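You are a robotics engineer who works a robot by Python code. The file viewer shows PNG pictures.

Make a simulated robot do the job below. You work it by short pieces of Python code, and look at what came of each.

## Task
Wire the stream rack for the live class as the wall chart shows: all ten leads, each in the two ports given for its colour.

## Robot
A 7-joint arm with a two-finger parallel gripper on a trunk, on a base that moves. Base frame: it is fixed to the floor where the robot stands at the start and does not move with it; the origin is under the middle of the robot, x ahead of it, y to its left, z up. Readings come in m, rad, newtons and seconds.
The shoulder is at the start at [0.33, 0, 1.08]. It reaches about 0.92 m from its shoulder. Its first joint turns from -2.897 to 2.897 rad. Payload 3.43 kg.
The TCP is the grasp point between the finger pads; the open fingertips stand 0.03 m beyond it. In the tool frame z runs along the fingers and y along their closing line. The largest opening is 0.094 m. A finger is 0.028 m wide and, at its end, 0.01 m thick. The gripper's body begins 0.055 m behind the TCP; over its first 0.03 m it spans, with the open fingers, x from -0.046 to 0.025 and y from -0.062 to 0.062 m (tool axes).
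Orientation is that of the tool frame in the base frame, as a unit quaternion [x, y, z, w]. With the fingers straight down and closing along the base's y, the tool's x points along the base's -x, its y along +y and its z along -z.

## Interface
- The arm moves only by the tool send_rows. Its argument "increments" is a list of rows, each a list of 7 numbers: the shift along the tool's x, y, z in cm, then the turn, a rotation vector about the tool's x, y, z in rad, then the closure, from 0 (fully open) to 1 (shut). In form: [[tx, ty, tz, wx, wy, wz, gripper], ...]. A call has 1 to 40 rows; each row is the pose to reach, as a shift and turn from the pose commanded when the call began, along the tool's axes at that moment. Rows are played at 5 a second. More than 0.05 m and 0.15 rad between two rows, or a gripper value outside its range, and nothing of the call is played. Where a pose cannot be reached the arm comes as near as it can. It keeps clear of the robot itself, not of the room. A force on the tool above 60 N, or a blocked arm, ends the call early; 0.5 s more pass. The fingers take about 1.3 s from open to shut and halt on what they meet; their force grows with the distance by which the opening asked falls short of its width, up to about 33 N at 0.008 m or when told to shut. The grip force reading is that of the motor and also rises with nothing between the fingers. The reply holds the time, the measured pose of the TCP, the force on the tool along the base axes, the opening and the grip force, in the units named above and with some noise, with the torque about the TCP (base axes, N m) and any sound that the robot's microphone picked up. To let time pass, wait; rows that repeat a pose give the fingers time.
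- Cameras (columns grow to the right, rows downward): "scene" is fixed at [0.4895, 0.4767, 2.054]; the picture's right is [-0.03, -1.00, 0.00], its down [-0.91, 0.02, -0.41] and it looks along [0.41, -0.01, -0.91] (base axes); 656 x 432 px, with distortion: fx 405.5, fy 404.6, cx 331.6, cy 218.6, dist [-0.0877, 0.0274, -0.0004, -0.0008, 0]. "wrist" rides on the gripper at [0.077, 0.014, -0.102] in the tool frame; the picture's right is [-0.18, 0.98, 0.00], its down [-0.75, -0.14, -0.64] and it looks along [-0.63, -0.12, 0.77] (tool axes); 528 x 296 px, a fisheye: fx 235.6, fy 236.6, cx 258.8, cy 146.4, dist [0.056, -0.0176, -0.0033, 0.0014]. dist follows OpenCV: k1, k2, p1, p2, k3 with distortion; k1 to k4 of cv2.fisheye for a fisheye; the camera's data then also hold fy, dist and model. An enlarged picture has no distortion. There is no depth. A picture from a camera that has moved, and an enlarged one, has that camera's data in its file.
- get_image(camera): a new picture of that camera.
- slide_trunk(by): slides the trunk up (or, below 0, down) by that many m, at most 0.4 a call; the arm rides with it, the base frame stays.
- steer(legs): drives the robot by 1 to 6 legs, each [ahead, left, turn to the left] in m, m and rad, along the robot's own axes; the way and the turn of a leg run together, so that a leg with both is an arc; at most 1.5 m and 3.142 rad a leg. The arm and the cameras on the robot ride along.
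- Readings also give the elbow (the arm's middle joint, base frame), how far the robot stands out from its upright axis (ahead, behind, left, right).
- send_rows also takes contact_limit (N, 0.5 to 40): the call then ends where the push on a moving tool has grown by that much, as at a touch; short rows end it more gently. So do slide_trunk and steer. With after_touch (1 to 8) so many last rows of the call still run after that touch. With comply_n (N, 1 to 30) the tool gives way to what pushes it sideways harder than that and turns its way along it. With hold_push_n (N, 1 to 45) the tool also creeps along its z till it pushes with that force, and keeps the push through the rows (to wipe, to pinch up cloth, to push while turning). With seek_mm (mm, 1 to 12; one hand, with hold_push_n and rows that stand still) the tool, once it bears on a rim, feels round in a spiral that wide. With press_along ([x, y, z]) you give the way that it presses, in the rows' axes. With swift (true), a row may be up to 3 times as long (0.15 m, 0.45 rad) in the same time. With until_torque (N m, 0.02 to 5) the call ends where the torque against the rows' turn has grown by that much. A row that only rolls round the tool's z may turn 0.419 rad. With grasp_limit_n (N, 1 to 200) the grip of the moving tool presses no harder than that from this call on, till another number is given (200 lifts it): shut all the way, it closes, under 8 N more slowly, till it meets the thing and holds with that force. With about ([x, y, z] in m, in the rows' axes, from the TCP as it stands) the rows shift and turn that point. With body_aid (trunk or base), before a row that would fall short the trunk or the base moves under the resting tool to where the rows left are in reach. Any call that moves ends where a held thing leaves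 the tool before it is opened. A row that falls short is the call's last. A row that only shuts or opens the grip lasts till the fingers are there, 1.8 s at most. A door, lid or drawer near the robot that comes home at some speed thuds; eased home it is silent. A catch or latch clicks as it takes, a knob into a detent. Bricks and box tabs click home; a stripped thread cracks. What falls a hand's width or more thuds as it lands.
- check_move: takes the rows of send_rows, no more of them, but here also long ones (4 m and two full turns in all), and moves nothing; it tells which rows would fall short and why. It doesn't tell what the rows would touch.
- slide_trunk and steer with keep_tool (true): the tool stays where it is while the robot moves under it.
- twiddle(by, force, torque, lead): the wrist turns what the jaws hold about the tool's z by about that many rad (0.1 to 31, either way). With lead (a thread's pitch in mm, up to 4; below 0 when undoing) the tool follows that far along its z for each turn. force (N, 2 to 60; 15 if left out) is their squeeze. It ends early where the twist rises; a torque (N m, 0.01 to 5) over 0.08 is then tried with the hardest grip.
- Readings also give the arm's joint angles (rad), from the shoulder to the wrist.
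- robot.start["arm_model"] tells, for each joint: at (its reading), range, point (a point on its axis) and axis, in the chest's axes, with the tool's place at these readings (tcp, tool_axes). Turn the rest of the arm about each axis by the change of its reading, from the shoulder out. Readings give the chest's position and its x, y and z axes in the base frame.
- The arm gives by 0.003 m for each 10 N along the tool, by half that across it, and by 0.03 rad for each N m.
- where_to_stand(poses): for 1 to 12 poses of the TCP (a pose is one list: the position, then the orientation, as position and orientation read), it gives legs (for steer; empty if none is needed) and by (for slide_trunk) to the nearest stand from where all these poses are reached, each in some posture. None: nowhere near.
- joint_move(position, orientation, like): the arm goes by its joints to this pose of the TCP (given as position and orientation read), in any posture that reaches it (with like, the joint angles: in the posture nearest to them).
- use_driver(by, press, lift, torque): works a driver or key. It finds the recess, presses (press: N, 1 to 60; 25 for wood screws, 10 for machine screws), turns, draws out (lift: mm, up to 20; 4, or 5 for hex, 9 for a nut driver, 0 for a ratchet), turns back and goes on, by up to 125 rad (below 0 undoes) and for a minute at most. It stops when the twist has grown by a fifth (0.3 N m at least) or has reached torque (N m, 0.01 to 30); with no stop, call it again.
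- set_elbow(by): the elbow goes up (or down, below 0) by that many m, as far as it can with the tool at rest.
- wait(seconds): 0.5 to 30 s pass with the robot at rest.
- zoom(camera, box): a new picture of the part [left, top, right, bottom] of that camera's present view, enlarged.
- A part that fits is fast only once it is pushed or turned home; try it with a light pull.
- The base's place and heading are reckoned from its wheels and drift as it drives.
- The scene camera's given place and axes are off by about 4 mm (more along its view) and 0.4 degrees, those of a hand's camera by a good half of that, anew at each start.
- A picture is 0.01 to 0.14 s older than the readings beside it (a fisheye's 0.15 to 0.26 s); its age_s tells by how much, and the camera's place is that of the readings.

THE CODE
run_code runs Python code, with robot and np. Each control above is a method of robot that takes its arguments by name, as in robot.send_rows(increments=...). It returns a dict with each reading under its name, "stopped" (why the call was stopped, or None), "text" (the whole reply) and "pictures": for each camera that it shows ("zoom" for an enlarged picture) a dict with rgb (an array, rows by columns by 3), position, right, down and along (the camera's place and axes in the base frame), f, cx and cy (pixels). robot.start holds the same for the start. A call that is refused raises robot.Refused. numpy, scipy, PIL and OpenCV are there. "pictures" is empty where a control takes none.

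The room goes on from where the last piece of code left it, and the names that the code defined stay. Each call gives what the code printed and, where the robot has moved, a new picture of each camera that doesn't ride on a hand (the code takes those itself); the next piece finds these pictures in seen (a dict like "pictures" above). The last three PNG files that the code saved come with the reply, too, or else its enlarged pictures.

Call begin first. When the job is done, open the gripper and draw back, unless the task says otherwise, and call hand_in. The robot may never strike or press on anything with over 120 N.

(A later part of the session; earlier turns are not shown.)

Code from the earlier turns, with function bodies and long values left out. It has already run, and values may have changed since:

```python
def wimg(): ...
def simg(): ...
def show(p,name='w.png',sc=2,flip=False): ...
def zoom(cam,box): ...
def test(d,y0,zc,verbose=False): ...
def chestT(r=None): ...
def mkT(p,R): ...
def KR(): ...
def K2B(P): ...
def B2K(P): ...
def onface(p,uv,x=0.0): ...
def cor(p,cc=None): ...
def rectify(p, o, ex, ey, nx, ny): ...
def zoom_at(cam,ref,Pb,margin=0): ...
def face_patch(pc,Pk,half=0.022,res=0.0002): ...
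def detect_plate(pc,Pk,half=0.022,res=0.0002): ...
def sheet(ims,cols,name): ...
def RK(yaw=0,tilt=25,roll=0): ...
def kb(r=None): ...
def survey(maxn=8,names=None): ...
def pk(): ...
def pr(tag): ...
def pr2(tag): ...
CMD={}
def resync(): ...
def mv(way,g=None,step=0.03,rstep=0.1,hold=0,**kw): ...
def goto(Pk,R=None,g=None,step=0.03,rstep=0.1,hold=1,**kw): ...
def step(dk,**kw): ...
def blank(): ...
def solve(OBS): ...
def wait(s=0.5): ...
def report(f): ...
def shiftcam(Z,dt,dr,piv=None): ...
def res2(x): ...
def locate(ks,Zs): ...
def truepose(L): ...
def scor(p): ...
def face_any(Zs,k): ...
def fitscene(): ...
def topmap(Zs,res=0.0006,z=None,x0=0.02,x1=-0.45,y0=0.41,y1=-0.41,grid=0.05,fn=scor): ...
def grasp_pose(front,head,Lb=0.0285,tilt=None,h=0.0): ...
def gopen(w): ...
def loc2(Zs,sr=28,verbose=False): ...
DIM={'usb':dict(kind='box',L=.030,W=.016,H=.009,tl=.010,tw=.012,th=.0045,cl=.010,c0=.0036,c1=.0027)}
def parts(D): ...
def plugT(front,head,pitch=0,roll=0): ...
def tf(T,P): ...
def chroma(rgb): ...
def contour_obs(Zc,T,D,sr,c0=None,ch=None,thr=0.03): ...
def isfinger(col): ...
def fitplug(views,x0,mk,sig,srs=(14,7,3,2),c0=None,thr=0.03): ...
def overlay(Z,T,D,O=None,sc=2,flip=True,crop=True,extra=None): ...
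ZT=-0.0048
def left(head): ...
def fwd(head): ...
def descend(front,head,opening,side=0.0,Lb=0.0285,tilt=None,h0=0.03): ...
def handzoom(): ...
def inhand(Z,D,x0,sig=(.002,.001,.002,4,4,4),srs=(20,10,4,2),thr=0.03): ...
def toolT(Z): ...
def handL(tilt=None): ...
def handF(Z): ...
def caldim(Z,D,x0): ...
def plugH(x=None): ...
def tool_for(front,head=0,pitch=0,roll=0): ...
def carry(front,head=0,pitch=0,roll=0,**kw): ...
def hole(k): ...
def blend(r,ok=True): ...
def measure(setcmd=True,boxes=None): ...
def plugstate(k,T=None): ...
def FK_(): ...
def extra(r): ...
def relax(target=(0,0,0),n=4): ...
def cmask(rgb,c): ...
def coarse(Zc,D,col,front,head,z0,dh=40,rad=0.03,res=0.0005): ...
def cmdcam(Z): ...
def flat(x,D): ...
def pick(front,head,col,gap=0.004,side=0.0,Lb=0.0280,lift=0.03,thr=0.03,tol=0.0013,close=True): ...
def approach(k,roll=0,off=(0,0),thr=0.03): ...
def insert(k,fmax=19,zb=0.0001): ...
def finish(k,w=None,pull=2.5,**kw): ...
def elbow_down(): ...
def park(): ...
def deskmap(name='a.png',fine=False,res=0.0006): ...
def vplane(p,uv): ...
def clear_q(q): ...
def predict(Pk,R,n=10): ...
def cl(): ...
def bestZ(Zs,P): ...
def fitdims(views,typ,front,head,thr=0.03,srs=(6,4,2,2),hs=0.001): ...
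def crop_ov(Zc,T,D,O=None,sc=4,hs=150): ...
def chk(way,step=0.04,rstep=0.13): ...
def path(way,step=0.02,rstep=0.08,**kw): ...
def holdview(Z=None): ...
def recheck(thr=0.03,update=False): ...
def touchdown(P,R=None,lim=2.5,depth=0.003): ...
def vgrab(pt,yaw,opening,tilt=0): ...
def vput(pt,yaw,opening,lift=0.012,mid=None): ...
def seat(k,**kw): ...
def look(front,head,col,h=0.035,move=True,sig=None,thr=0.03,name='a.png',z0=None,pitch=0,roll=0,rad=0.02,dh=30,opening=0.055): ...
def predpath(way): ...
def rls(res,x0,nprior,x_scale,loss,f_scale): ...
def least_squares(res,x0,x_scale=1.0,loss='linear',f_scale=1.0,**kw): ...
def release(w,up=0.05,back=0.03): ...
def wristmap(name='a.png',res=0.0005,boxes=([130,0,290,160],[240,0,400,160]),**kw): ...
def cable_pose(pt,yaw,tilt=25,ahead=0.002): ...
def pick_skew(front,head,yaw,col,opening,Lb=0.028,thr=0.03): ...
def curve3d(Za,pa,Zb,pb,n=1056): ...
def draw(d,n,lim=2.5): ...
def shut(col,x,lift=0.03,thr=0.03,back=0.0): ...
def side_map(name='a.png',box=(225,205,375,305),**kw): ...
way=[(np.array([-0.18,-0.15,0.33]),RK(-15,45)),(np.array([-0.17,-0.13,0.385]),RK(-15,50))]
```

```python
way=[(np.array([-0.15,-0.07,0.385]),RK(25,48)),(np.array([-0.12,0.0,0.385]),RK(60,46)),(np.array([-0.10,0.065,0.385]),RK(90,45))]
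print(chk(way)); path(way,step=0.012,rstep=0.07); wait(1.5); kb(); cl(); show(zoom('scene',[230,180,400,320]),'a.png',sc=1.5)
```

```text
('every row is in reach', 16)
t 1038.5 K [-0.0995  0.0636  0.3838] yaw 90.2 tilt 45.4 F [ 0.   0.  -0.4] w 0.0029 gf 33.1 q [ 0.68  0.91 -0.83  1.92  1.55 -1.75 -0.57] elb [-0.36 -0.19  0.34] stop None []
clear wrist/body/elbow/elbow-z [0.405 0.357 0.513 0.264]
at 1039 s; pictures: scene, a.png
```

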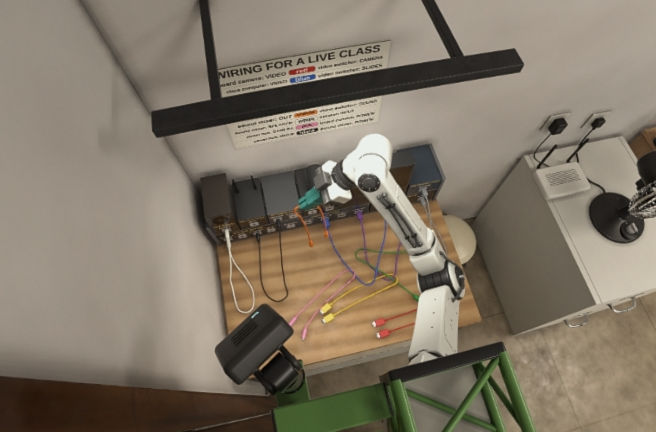

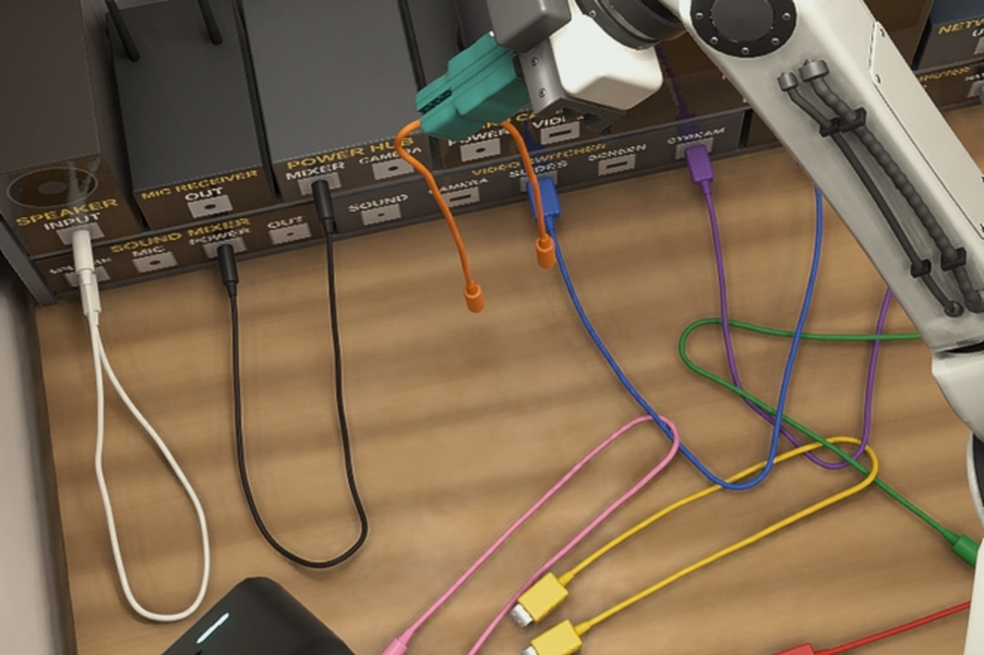

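```python
Z=scor(zoom('scene',[230,180,400,320])); print(Z['rgb'].shape)
def rayK(Z,u,v):
    d=np.array(Z['along'])+np.array(Z['right'])*(u-Z['cx'])/Z['f']+np.array(Z['down'])*(v-Z['cy'])/Z['f']
    return B2K(Z['position']),KR().T@d
for u,v in [(476,310),(547,266)]:
    o,d=rayK(Z,u/1.5,v/1.5)
    print(o.round(3),[(o+d*(z-o[2])/d[2]).round(3) for z in (0.05,0.08,0.11,0.14)])
```

```text
(437, 656, 3)
[-0.551  0.117  1.268] [array([-0.095,  0.075,  0.05 ]), array([-0.106,  0.076,  0.08 ]), array([-0.118,  0.077,  0.11 ]), array([-0.129,  0.078,  0.14 ])]
[-0.551  0.117  1.268] [array([-0.074,  0.02 ,  0.05 ]), array([-0.086,  0.022,  0.08 ]), array([-0.098,  0.025,  0.11 ]), array([-0.11 ,  0.027,  0.14 ])]
at 1039 s; pictures: 1716_zoom.png
```

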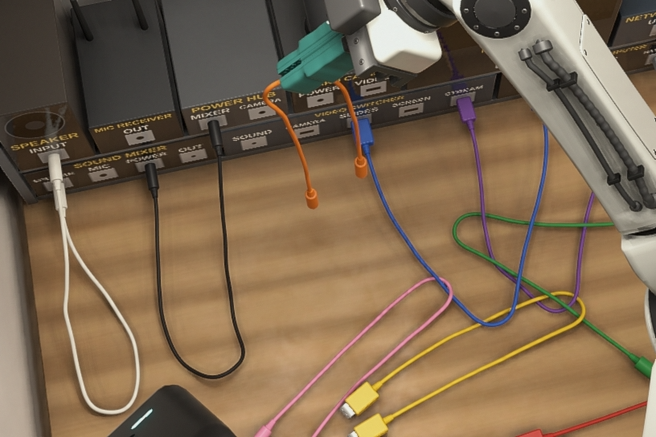

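```python
R=RK(90,45); y=0.105
way=[(np.array([x,y,z]),R) for x,z in [(-.085,.36),(-.088,.325),(-.115,.285),(-.18,.23),(-.26,.16),(-.315,.085),(-.325,.055)]]
print(chk(way)); path(way[:1],step=0.008); wait(1.5); path(way[1:4],step=0.008); wait(0.5); kb(); show(zoom('scene',[230,200,400,340]),'a.png',sc=1.5)
```

```text
('every row is in reach', 15)
t 1049.1 K [-0.1796  0.1065  0.231 ] yaw 90.1 tilt 44.7 F [-0.1 -0.  -0.2] w 0.0029 gf 32.8 q [ 0.86  0.48 -1.1   2.11  1.21 -1.73 -0.72] elb [-0.47 -0.14  0.22] stop None []
at 1049 s; pictures: scene, a.png
```

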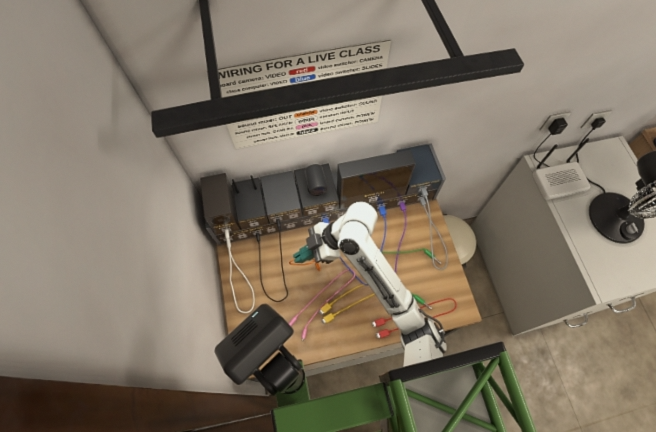

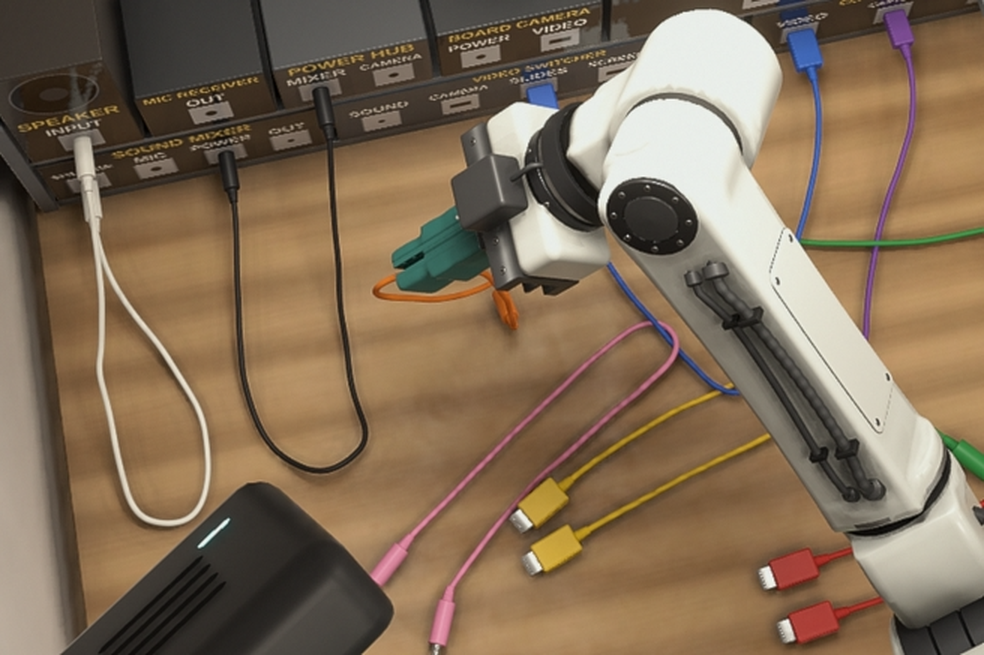

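```python
show(zoom('scene',[280,230,340,280]),'a.png',sc=1.3); show(wimg(),'b.png',flip=True)
```

```text
at 1050 s; pictures: a.png, b.png
```

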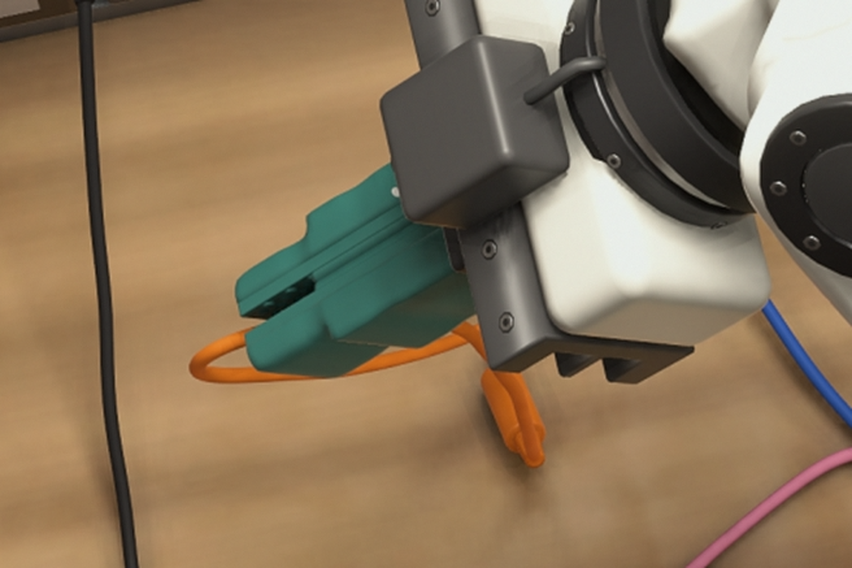

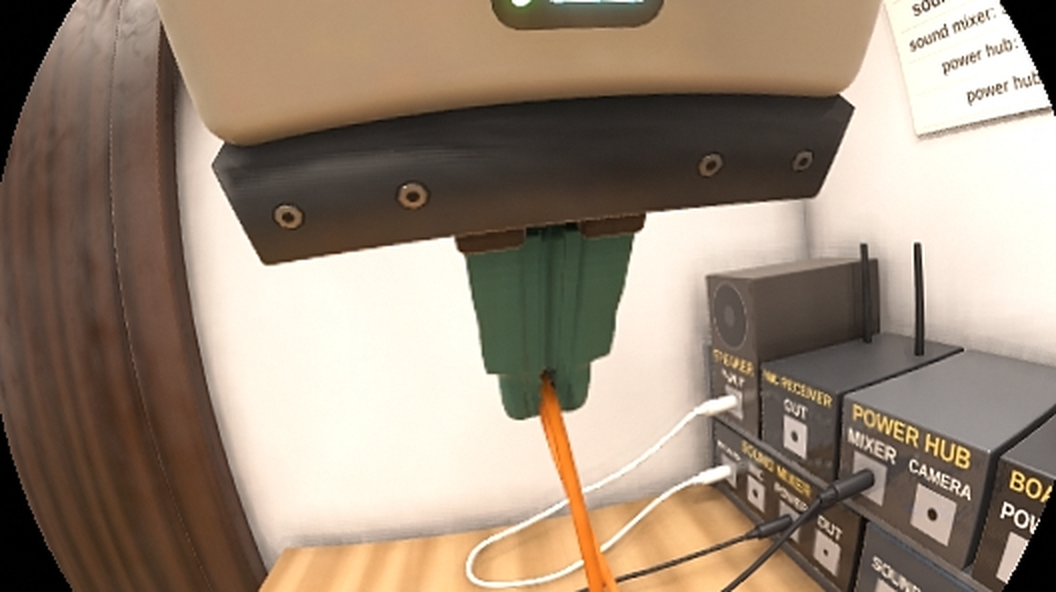

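```python
path(way[4:],step=0.008); wait(0.6); kb(); show(zoom('scene',[230,200,400,340]),'a.png',sc=1.5)
```

```text
t 1057.7 K [-0.325   0.1049  0.0546] yaw 90.0 tilt 45.0 F [ 0.   0.1 -0.1] w 0.0029 gf 32.8 q [ 0.98 -0.32 -0.84  2.09  0.58 -1.95 -1.52] elb [-0.64  0.07  0.19] stop None []
at 1058 s; pictures: scene, a.png
```

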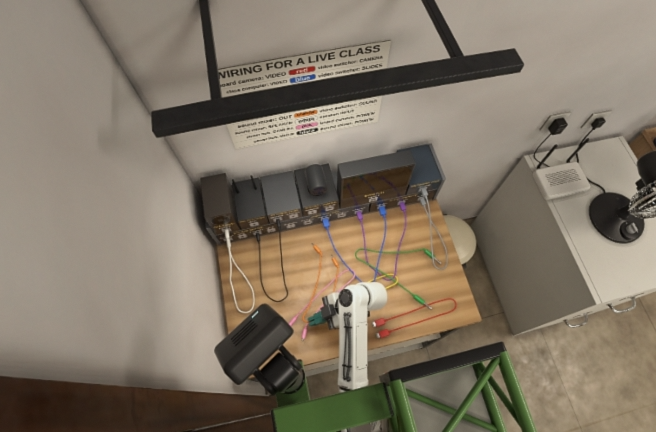

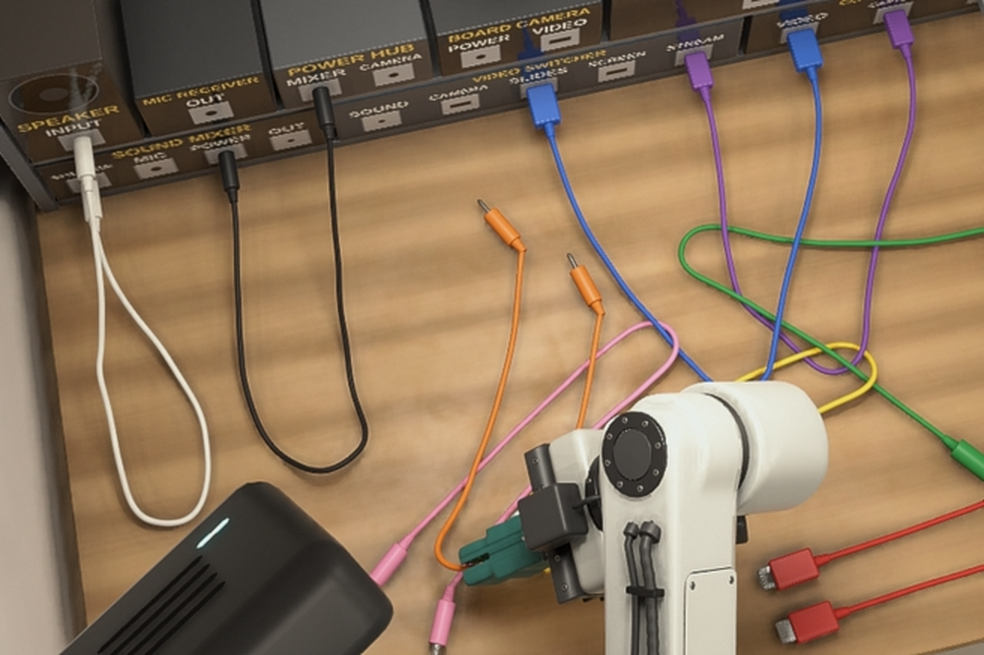

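```python
step([0,0,-0.008],step=0.004,contact_limit=2.0); step([0,0,0],g=gopen(0.016),hold=3); wait(0.8); step([0,-0.01,0.05],step=0.01); kb()
goto([-0.30,0.0,0.16],RK(45,35),step=0.03); goto([-0.30,-0.2,0.17],RK(-10,35),step=0.04); park(); deskmap()
```

```text
t 1062.4 K [-0.3243  0.0955  0.0966] yaw 90.0 tilt 44.8 F [-0.6  0.7  0.6] w 0.016 gf 0.1 q [ 0.81 -0.26 -0.72  2.23  0.68 -2.01 -1.37] elb [-0.65  0.04  0.18] stop None []
at 1070 s; pictures: scene, a.png
```

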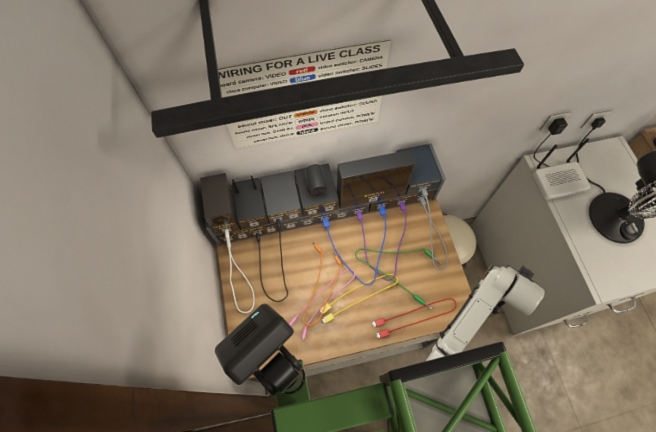

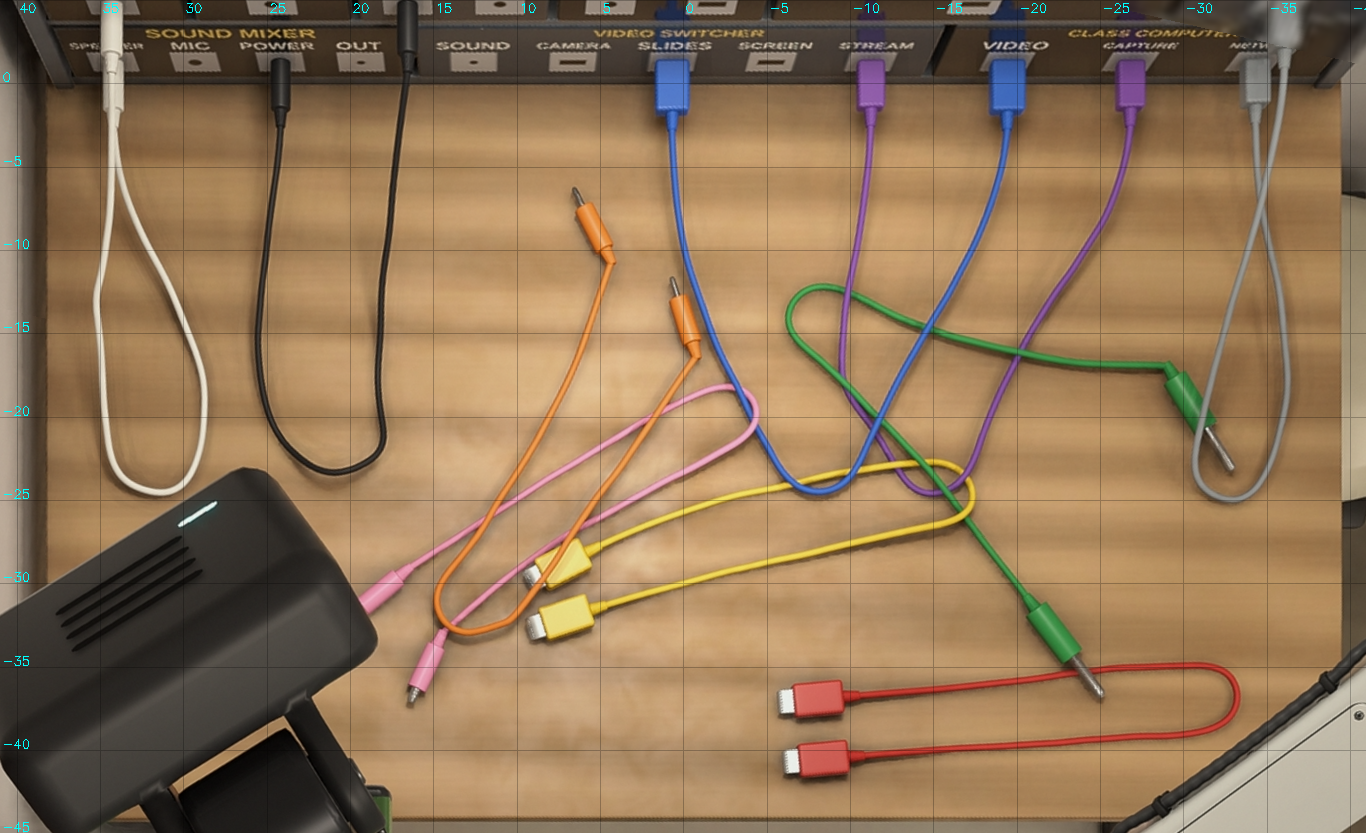

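```python
goto([-0.25,-0.15,0.16],RK(0,25),step=0.04,rstep=0.12); goto([-0.13,0.04,0.12],RK(28,22),step=0.03)
xl=look([-0.0735,0.0605],28,'orange',opening=0.03); fr,hd=flat(xl,DIM['jack']); print(fr,hd)
```

```text
look score 0.88 front [-0.0742  0.0607] z-flat -0.1 mm head/pitch/roll [27.  -0.4  0. ] (138, 0.24, 0.99)
[-0.0743  0.0607] 27.04670328158949
at 1076 s; pictures: scene, a.png
```

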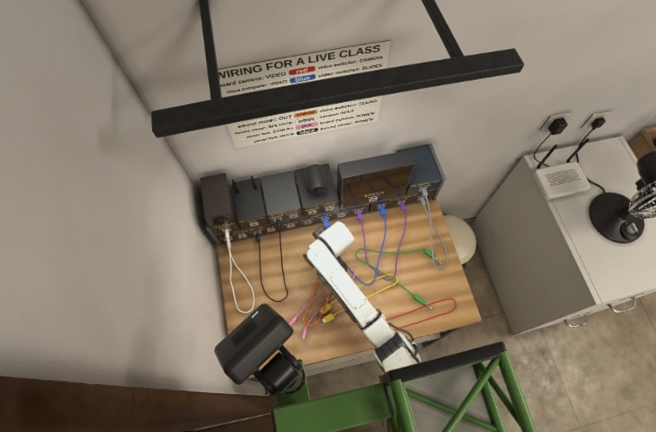

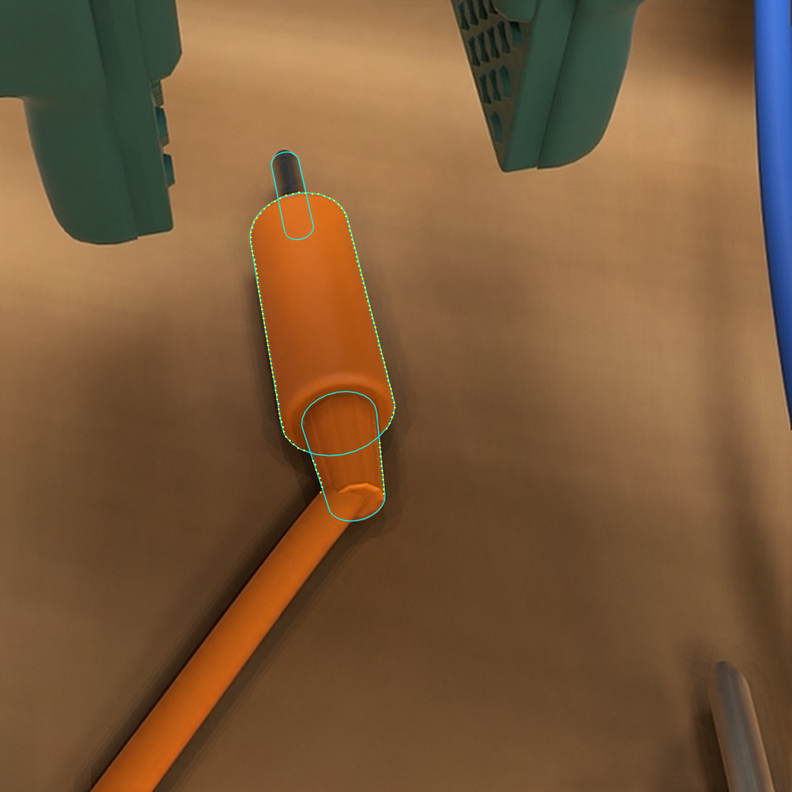

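```python
pick(fr,hd,'orange',gap=0.004,Lb=0.028)
```

```text
t 1080.2 K [-0.0964  0.0475  0.0285] yaw 26.8 tilt 21.9 F [-0.6  0.1  1.3] w 0.02 gf 0.0 q [ 0.61  0.3  -1.05  1.61  0.26 -1.37 -0.01] elb [-0.49 -0.06  0.19] stop None []
above touch height by [ 0.0013 -0.0013  0.0002]
astride [28.1  0.5  6. ] [ 0.2 -0.1  0. ] (129, 0.18, 0.99)
t 1082.2 K [-0.0964  0.0473  0.0285] yaw 26.7 tilt 21.8 F [-0.1 -0.5  1. ] w 0.0105 gf 33.2 q [ 0.61  0.3  -1.05  1.61  0.26 -1.37 -0.01] elb [-0.49 -0.06  0.19] stop None []
t 1084.0 K [-0.0973  0.0479  0.0585] yaw 26.8 tilt 21.9 F [-0.1 -0.1  0.3] w 0.0105 gf 32.6 q [ 0.61  0.31 -1.03  1.69  0.27 -1.46  0.  ] elb [-0.49 -0.07  0.2 ] stop None []
held [28.1 -0.8  6. ] [-0.1 -0.3  0. ] (82, 0.37, 0.8)
at 1084 s; pictures: scene, a.png
```

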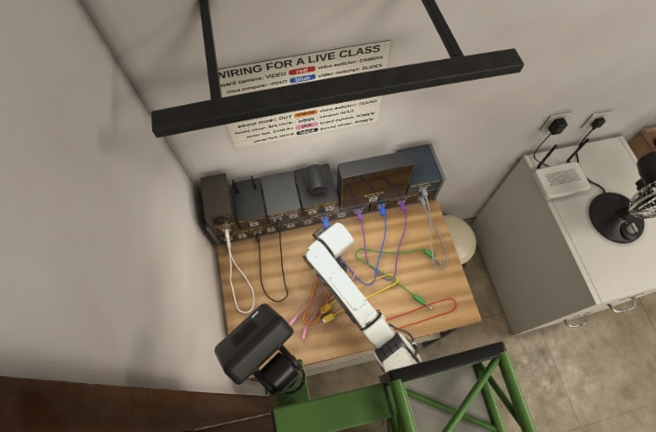

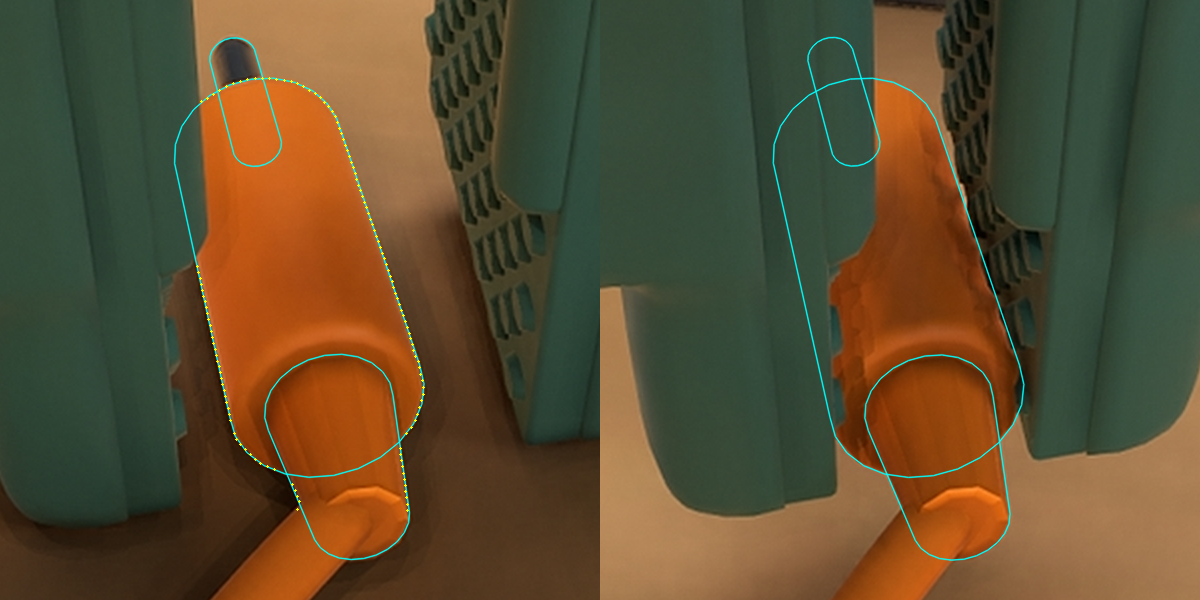

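```python
way=[tool_for([-0.10,0.08,0.08],5,0,0),tool_for([-0.125,0.13,0.105],0,0,-5),tool_for([-0.125,0.208,0.105],0,0,-12),tool_for([-0.10,0.208,0.06],0,0,-14),tool_for([-0.06,0.20,0.035],0,0,-14)]
predpath(way); print(chk(way))
if path(way,step=0.012): kb(); cl(); approach('mx_out',roll=-14); show(wimg(),'b.png',flip=True)
```

```text
[-0.126  0.078  0.107] [ 0.5   0.26 -1.03  1.85  0.06 -1.64  0.48] 0.0 [0.221 0.258 0.367 0.121]
   [-0.151  0.133  0.132] [ 0.33  0.31 -1.08  1.87 -0.05 -1.79  0.72] 0.0 [0.149 0.193 0.352 0.121]
   [-0.151  0.214  0.131] [ 0.06  0.48 -1.1   1.68 -0.01 -1.87  0.95] 0.0 [0.059 0.099 0.319 0.129]
   [-0.126  0.215  0.086] [ 0.03  0.51 -1.12  1.49  0.   -1.73  0.98] 0.0 [0.055 0.095 0.314 0.153]
   [-0.086  0.207  0.061] [ 0.01  0.58 -1.1   1.31  0.06 -1.59  0.97] 0.0 [0.056 0.096 0.309 0.16 ]
('every row is in reach', 12)
t 1091.8 K [-0.0856  0.2074  0.0612] yaw 0.0 tilt 26.0 F [-0.6 -0.5  0.2] w 0.0105 gf 32.5 q [ 0.    0.58 -1.1   1.31  0.06 -1.59  0.97] elb [-0.4   0.01  0.24] stop None []
clear wrist/body/elbow/elbow-z [0.062 0.102 0.309 0.173]
  tip-hole mm [-14.29   0.79   0.18] gap 27.29 head/pitch/roll [  0.    0.  -14.1] fix (16, ['mx_mic', 'mx_pow', 'sw_cam', 'sw_snd']) 0.024 F [0.3 0.  0.3]
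  in hand [28.1 -0.8  6. ] [-0.2 -0.5 -0. ] (89, 0.43, 0.83)
  tip-hole mm [-2.94 -0.    0.25] gap 15.94 head/pitch/roll [ -0.    0.  -14.1] fix (16, ['mx_pow', 'sw_cam', 'sw_snd']) 0.021 F [ 0.3  0.1 -0. ]
  tip-hole mm [-1.58 -0.14 -0.9 ] gap 14.58 head/pitch/roll [ -0.    0.  -14.1] fix (15, ['mx_pow', 'sw_cam', 'sw_snd']) 0.015 F [0.3 0.2 0. ]
  tip-hole mm [-1.47 -0.05  0.83] gap 14.47 head/pitch/roll [  0.    0.1 -13.6] fix (16, ['mx_pow', 'sw_cam', 'sw_snd']) 0.018 F [-0.2  0.  -0.4]
  tip-hole mm [-1.   -0.01 -0.29] gap 14.00 head/pitch/roll [  0.   -0.  -14.1] fix (16, ['mx_pow', 'sw_cam', 'sw_snd']) 0.017 F [-0.1 -0.   0.1]
at 1098 s; pictures: scene, a.png, b.png
```

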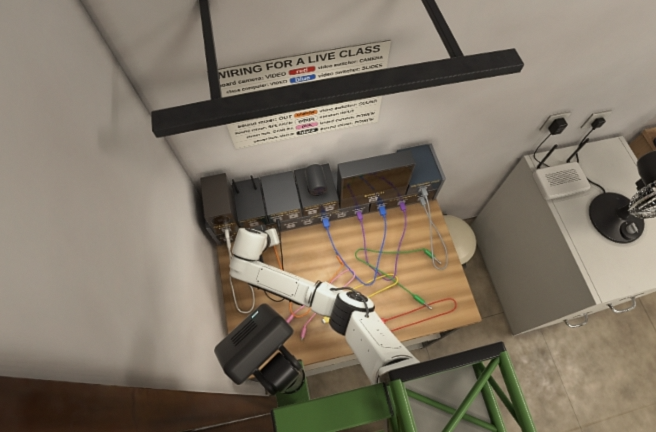

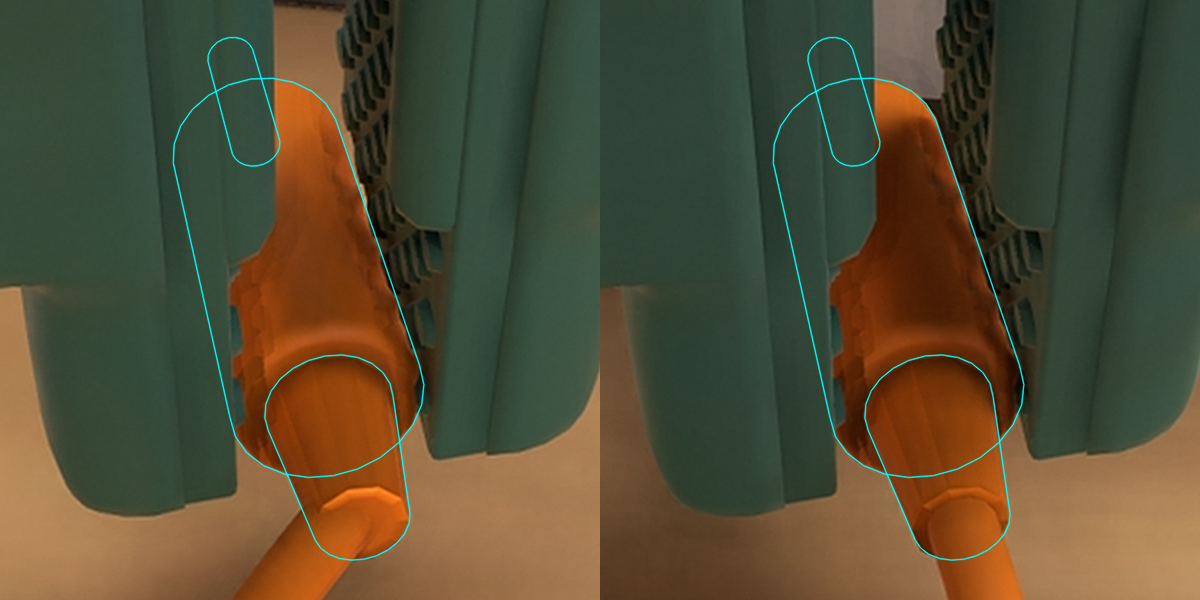

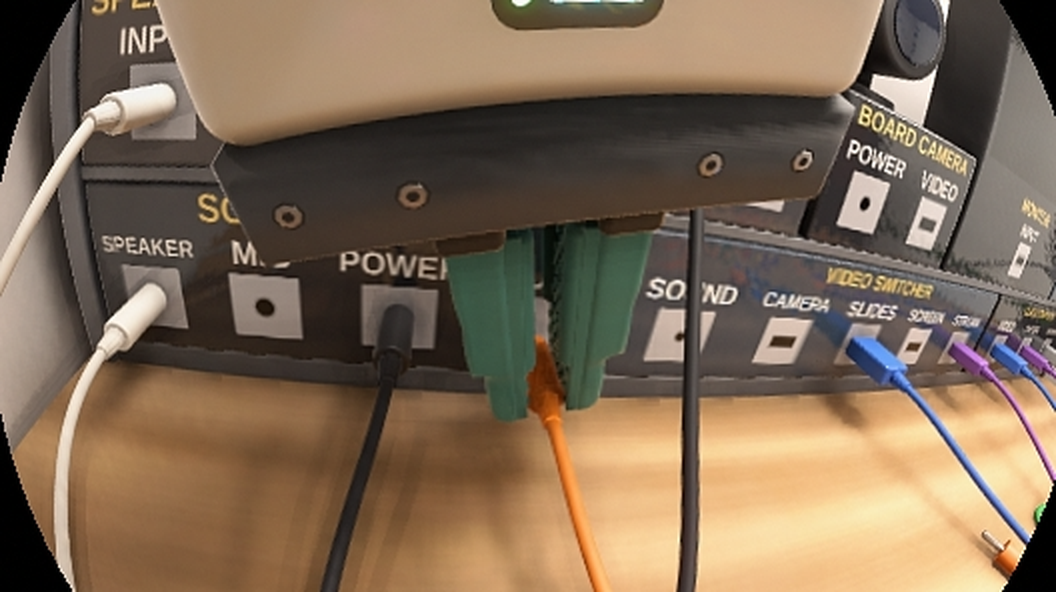

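```python
ok=seat('mx_out'); print(ok); show(wimg(),'c.png',flip=True)
```

```text
tip-hole mm [4.04 0.13 0.01] gap 8.96 head/pitch/roll [ -0.    0.  -14.1] fix (15, ['mx_pow', 'sw_cam', 'sw_snd']) 0.016 F [-3.5  0.   2.8]
  log [[0.0, -0.1, -0.1], [-1.4, -0.6, 0.6], [-1.7, -0.8, 1.4], [-4.0, -0.4, 3.4], [-3.0, 0.5, 2.0], [-3.1, 0.4, 2.6], [-4.8, -0.1, 2.4], [-7.5, -1.3, 3.4], [-9.4, -1.1, 3.2], [-12.0, -0.9, 4.0], ([-9.3, -1.4, 4.7], ['heard: snap']), [-9.0, -1.4, 3.1], [-11.8, -1.1, 3.5], [-15.8, -2.1, 6.6], [-18.5, -2.0, 7.8]]
  tip-hole mm [13.73  0.13 -0.24] gap -0.73 head/pitch/roll [ -0.2  -0.7 -14.4] fix (15, ['hub_cam', 'mx_pow', 'sw_snd']) 0.014 F [-19.2  -2.2   7.3]
  in hand [28.7 -0.8  6. ] [ 0.   1.4 -0. ] (93, 0.35, 0.87)
(['heard: snap'], np.float64(0.0007299937981022821))
  relaxed [-1.  -0.6  0.8] []
  relaxed [ 2.9 -0.  -1.1] []
  tip-hole mm [13.67  0.08 -0.09] gap -0.67 head/pitch/roll [ -0.    0.1 -14.1] fix (15, ['hub_cam', 'mx_pow', 'sw_snd']) 0.013 F [ 2.8  0.2 -1. ]
  relaxed [-0.9 -0.2  1. ] []
t 1126.4 K [-0.0259  0.1991  0.055 ] yaw 0.0 tilt 25.9 F [ 0.2 -0.1  0.2] w 0.0217 gf 0.1 q [-0.08  0.72 -1.05  1.03  0.16 -1.43  0.93] elb [-0.36  0.03  0.28] stop None []
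t 1128.9 K [-0.0555  0.2121  0.1028] yaw -0.1 tilt 26.0 F [ 0.1 -0.3 -0. ] w 0.0217 gf 0.0 q [-0.03  0.68 -1.06  1.28  0.13 -1.64  0.94] elb [-0.37  0.02  0.27] stop None []
True
at 1129 s; pictures: scene, b.png, c.png
```

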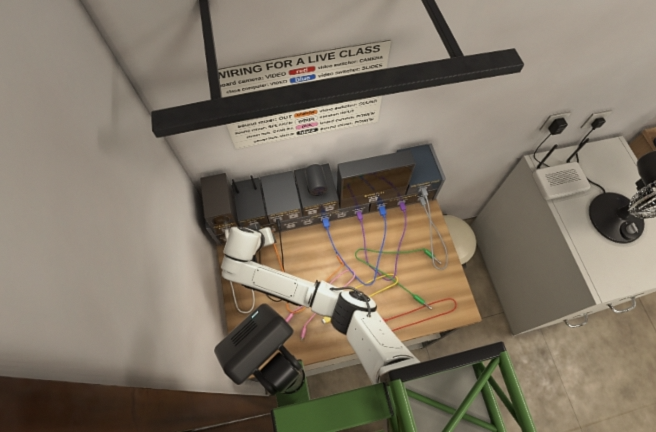

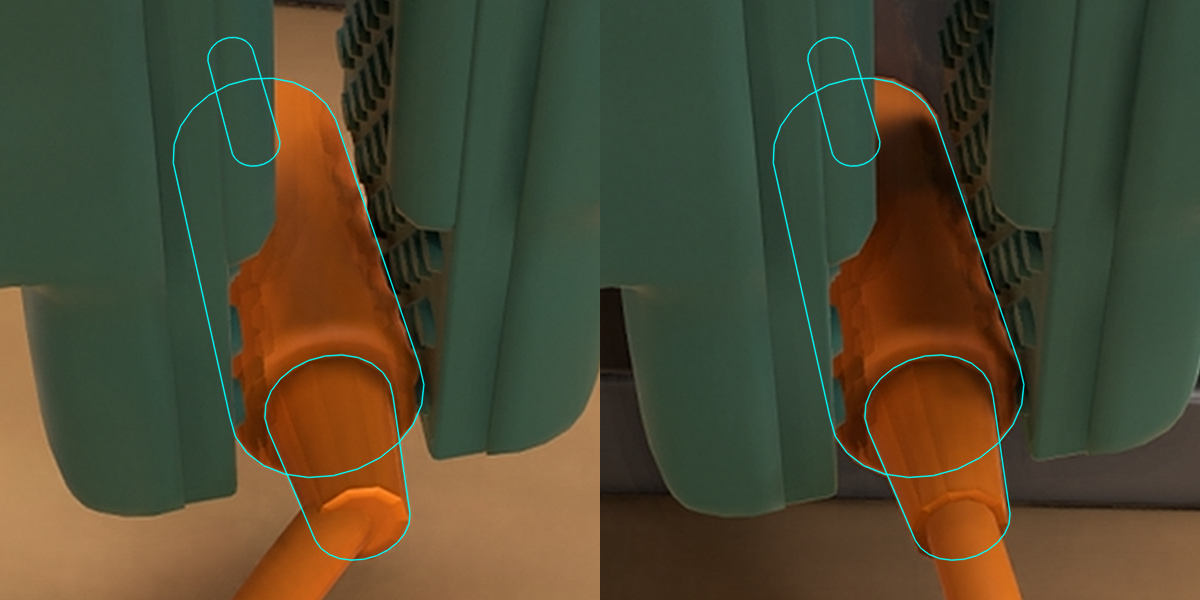

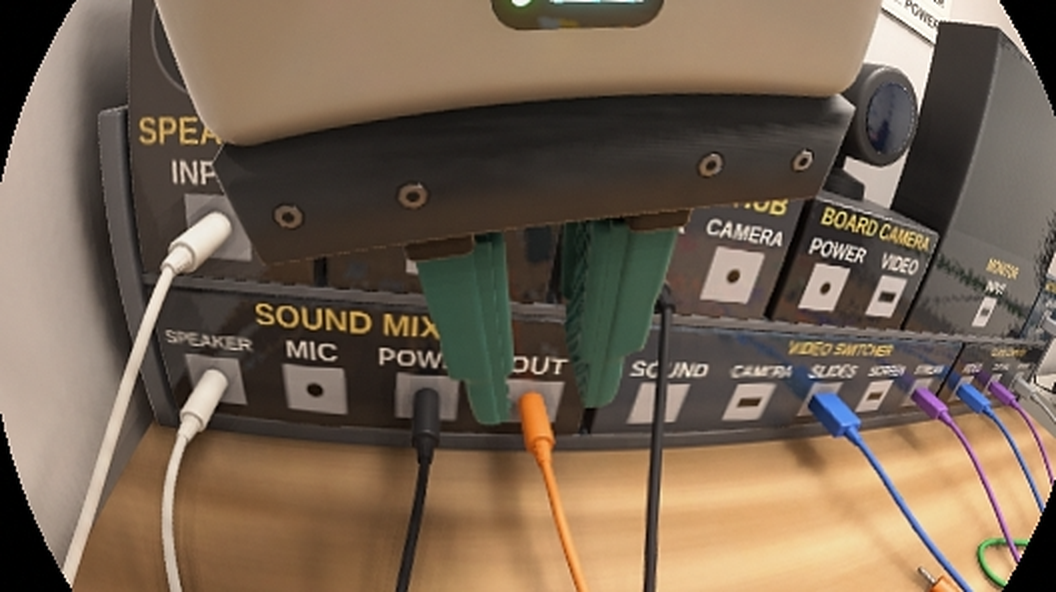

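```python
p=B2K(CMD['p']); goto([-0.13,0.205,0.14],step=0.015); goto([-0.16,0.08,0.14],RK(10,22),step=0.03)
xl=look([-0.127,0.004],17,'orange',opening=0.022,rad=0.03); fr,hd=flat(xl,DIM['jack']); print(fr,hd); w=wristmap('b.png',res=0.0003,x0=-0.05,x1=-0.22,y0=0.12,y1=-0.1,grid=0.02)
```

```text
look score 0.57 front [-0.1261  0.0007] z-flat -0.0 mm head/pitch/roll [25.9 -0.7  0. ] (49, 0.87, 0.51)
[-0.1262  0.0007] 25.850756056336827
at 1134 s; pictures: scene, a.png, b.png
```

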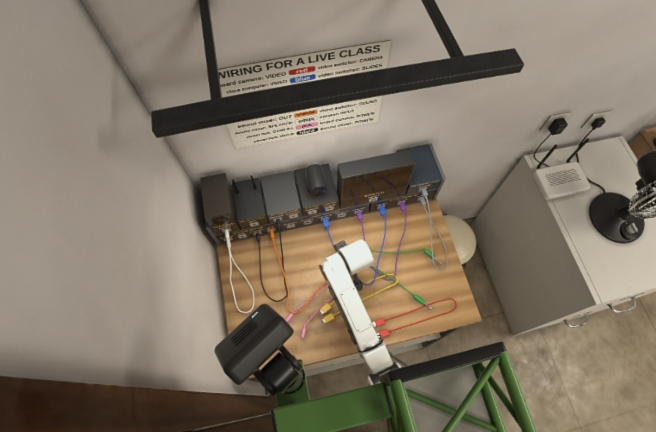

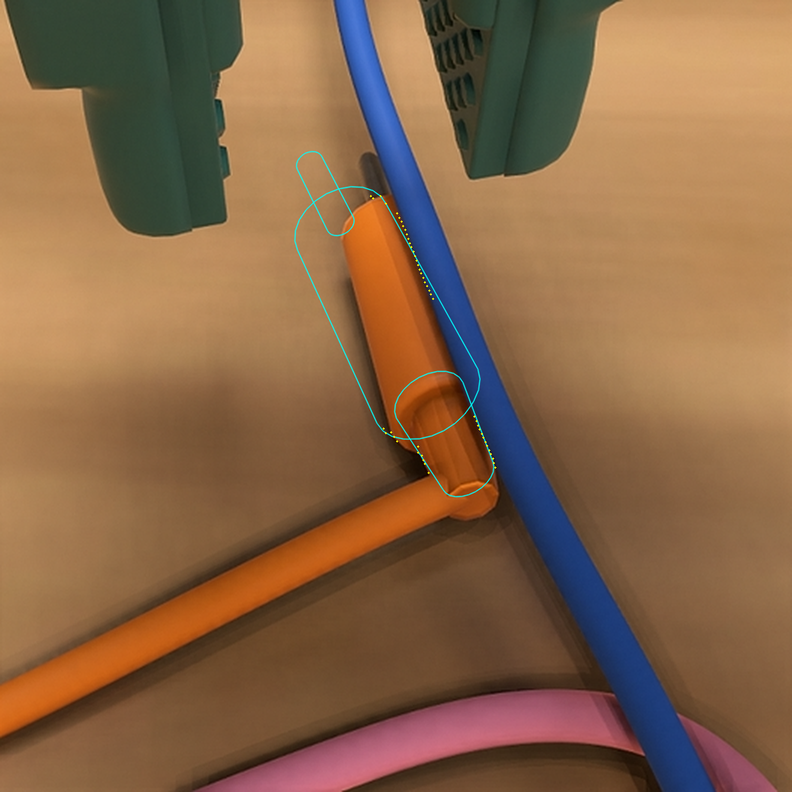

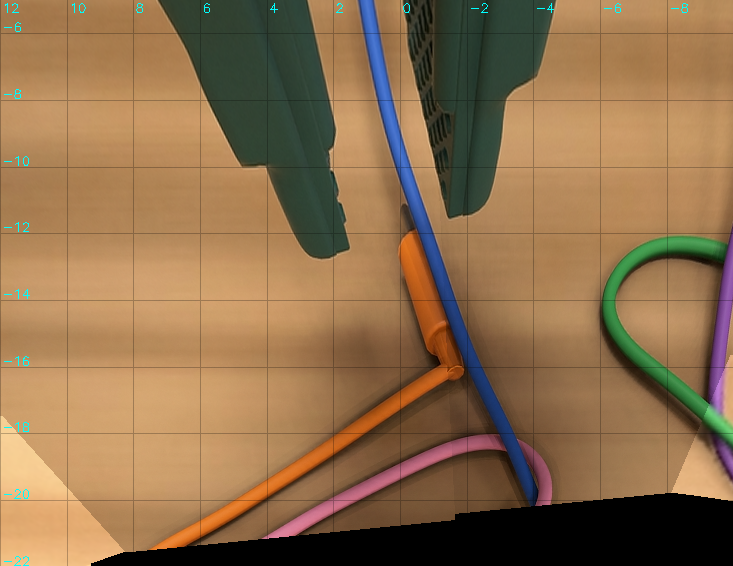

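```python
P,R=cable_pose([-0.1795,0.016],-59,25)
goto(P+[0,0,0.045],R,g=gopen(0.010),hold=3,rstep=0.09); goto(P+[0,0,0.02],R); wait(0.6); show(zoom('wrist',[190,20,330,150]),'a.png',sc=1,flip=True)
touchdown(P,R); kb(); print((pk()-P).round(4)); wait(0.5); show(zoom('wrist',[190,20,330,150]),'b.png',sc=1,flip=True)
```

```text
t 1142.0 K [-0.1808  0.0193  0.0302] yaw -59.0 tilt 25.0 F [-0.5  0.1  1.5] w 0.0092 gf 0.2 q [ 0.49  0.15 -1.03  1.64 -0.31 -1.7   1.52] elb [-0.54 -0.02  0.18] stop None []
[-0.0003  0.0016  0.0019]
at 1143 s; pictures: scene, a.png, b.png
```

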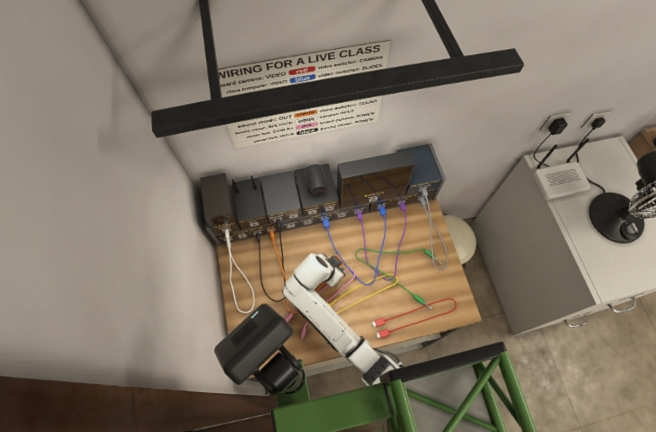

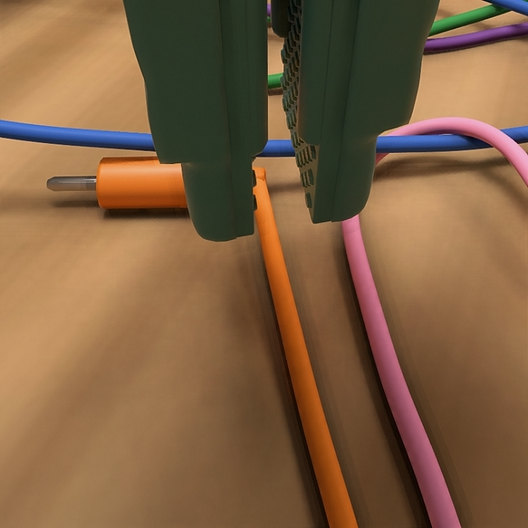

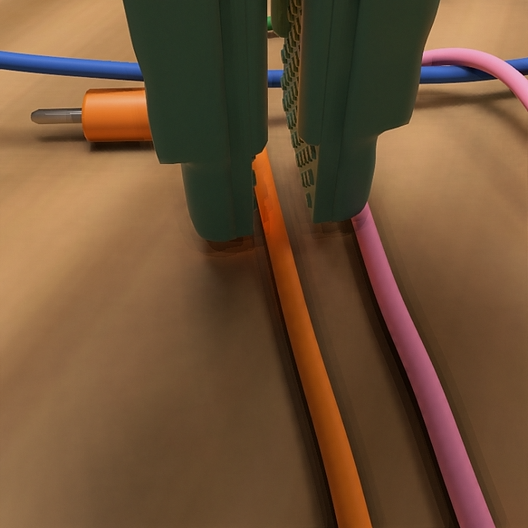

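```python
step(np.array([0,0,0.001])+left(-59)*0.0015,step=0.002); step([0,0,0],g=1.0,hold=3); wait(0.7); kb(); show(zoom('wrist',[190,20,330,150]),'a.png',sc=1,flip=True)
p=B2K(CMD['p']); goto(p+[0.008,0.025,0.012],RK(-45,25),step=0.006); wait(0.5); kb(); show(zoom('wrist',[170,10,350,160]),'b.png',sc=1,flip=True)
```

```text
t 1145.1 K [-0.1794  0.018   0.0324] yaw -59.1 tilt 25.0 F [-0.2  0.   0.4] w 0.0 gf 24.5 q [ 0.48  0.15 -1.03  1.64 -0.31 -1.71  1.52] elb [-0.54 -0.03  0.18] stop None []
t 1147.0 K [-0.1714  0.0448  0.0451] yaw -45.1 tilt 25.0 F [-0.   0.1 -0.1] w 0.0 gf 25.2 q [ 0.48  0.14 -1.06  1.68 -0.3  -1.66  1.32] elb [-0.54 -0.03  0.18] stop None []
at 1147 s; pictures: scene, a.png, b.png
```

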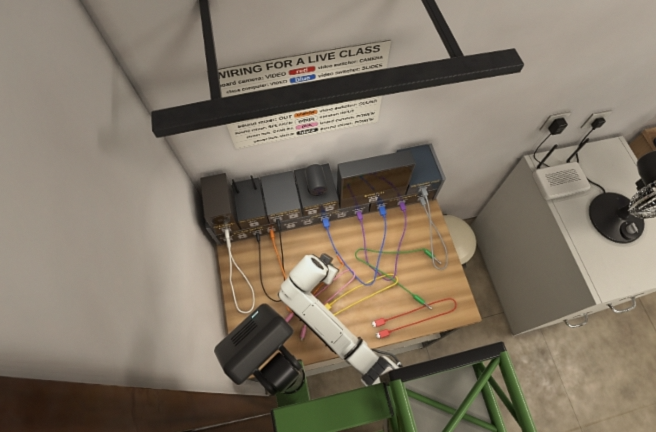

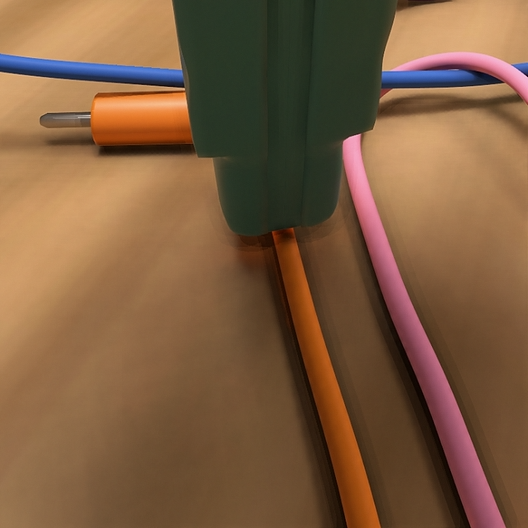

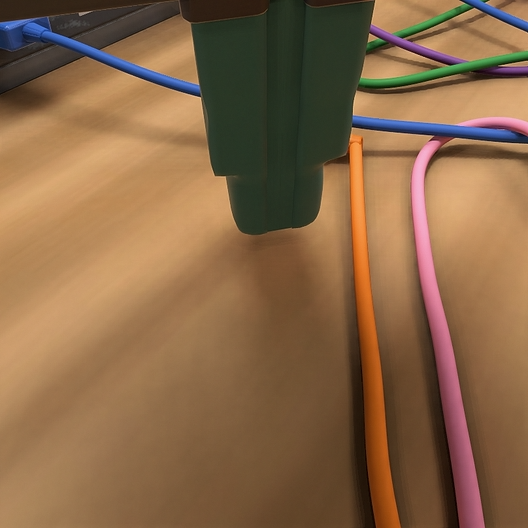

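```python
P,R=cable_pose([-0.177,0.016],-59,25)
goto(P+[0,0,0.025],R,g=gopen(0.012),hold=3,rstep=0.09); wait(0.7)
w=wristmap('a.png',res=0.0002,x0=-0.11,x1=-0.23,y0=0.08,y1=-0.06,grid=0.01,z=ZT+0.004)
```

```text
at 1149 s; pictures: scene, a.png
```

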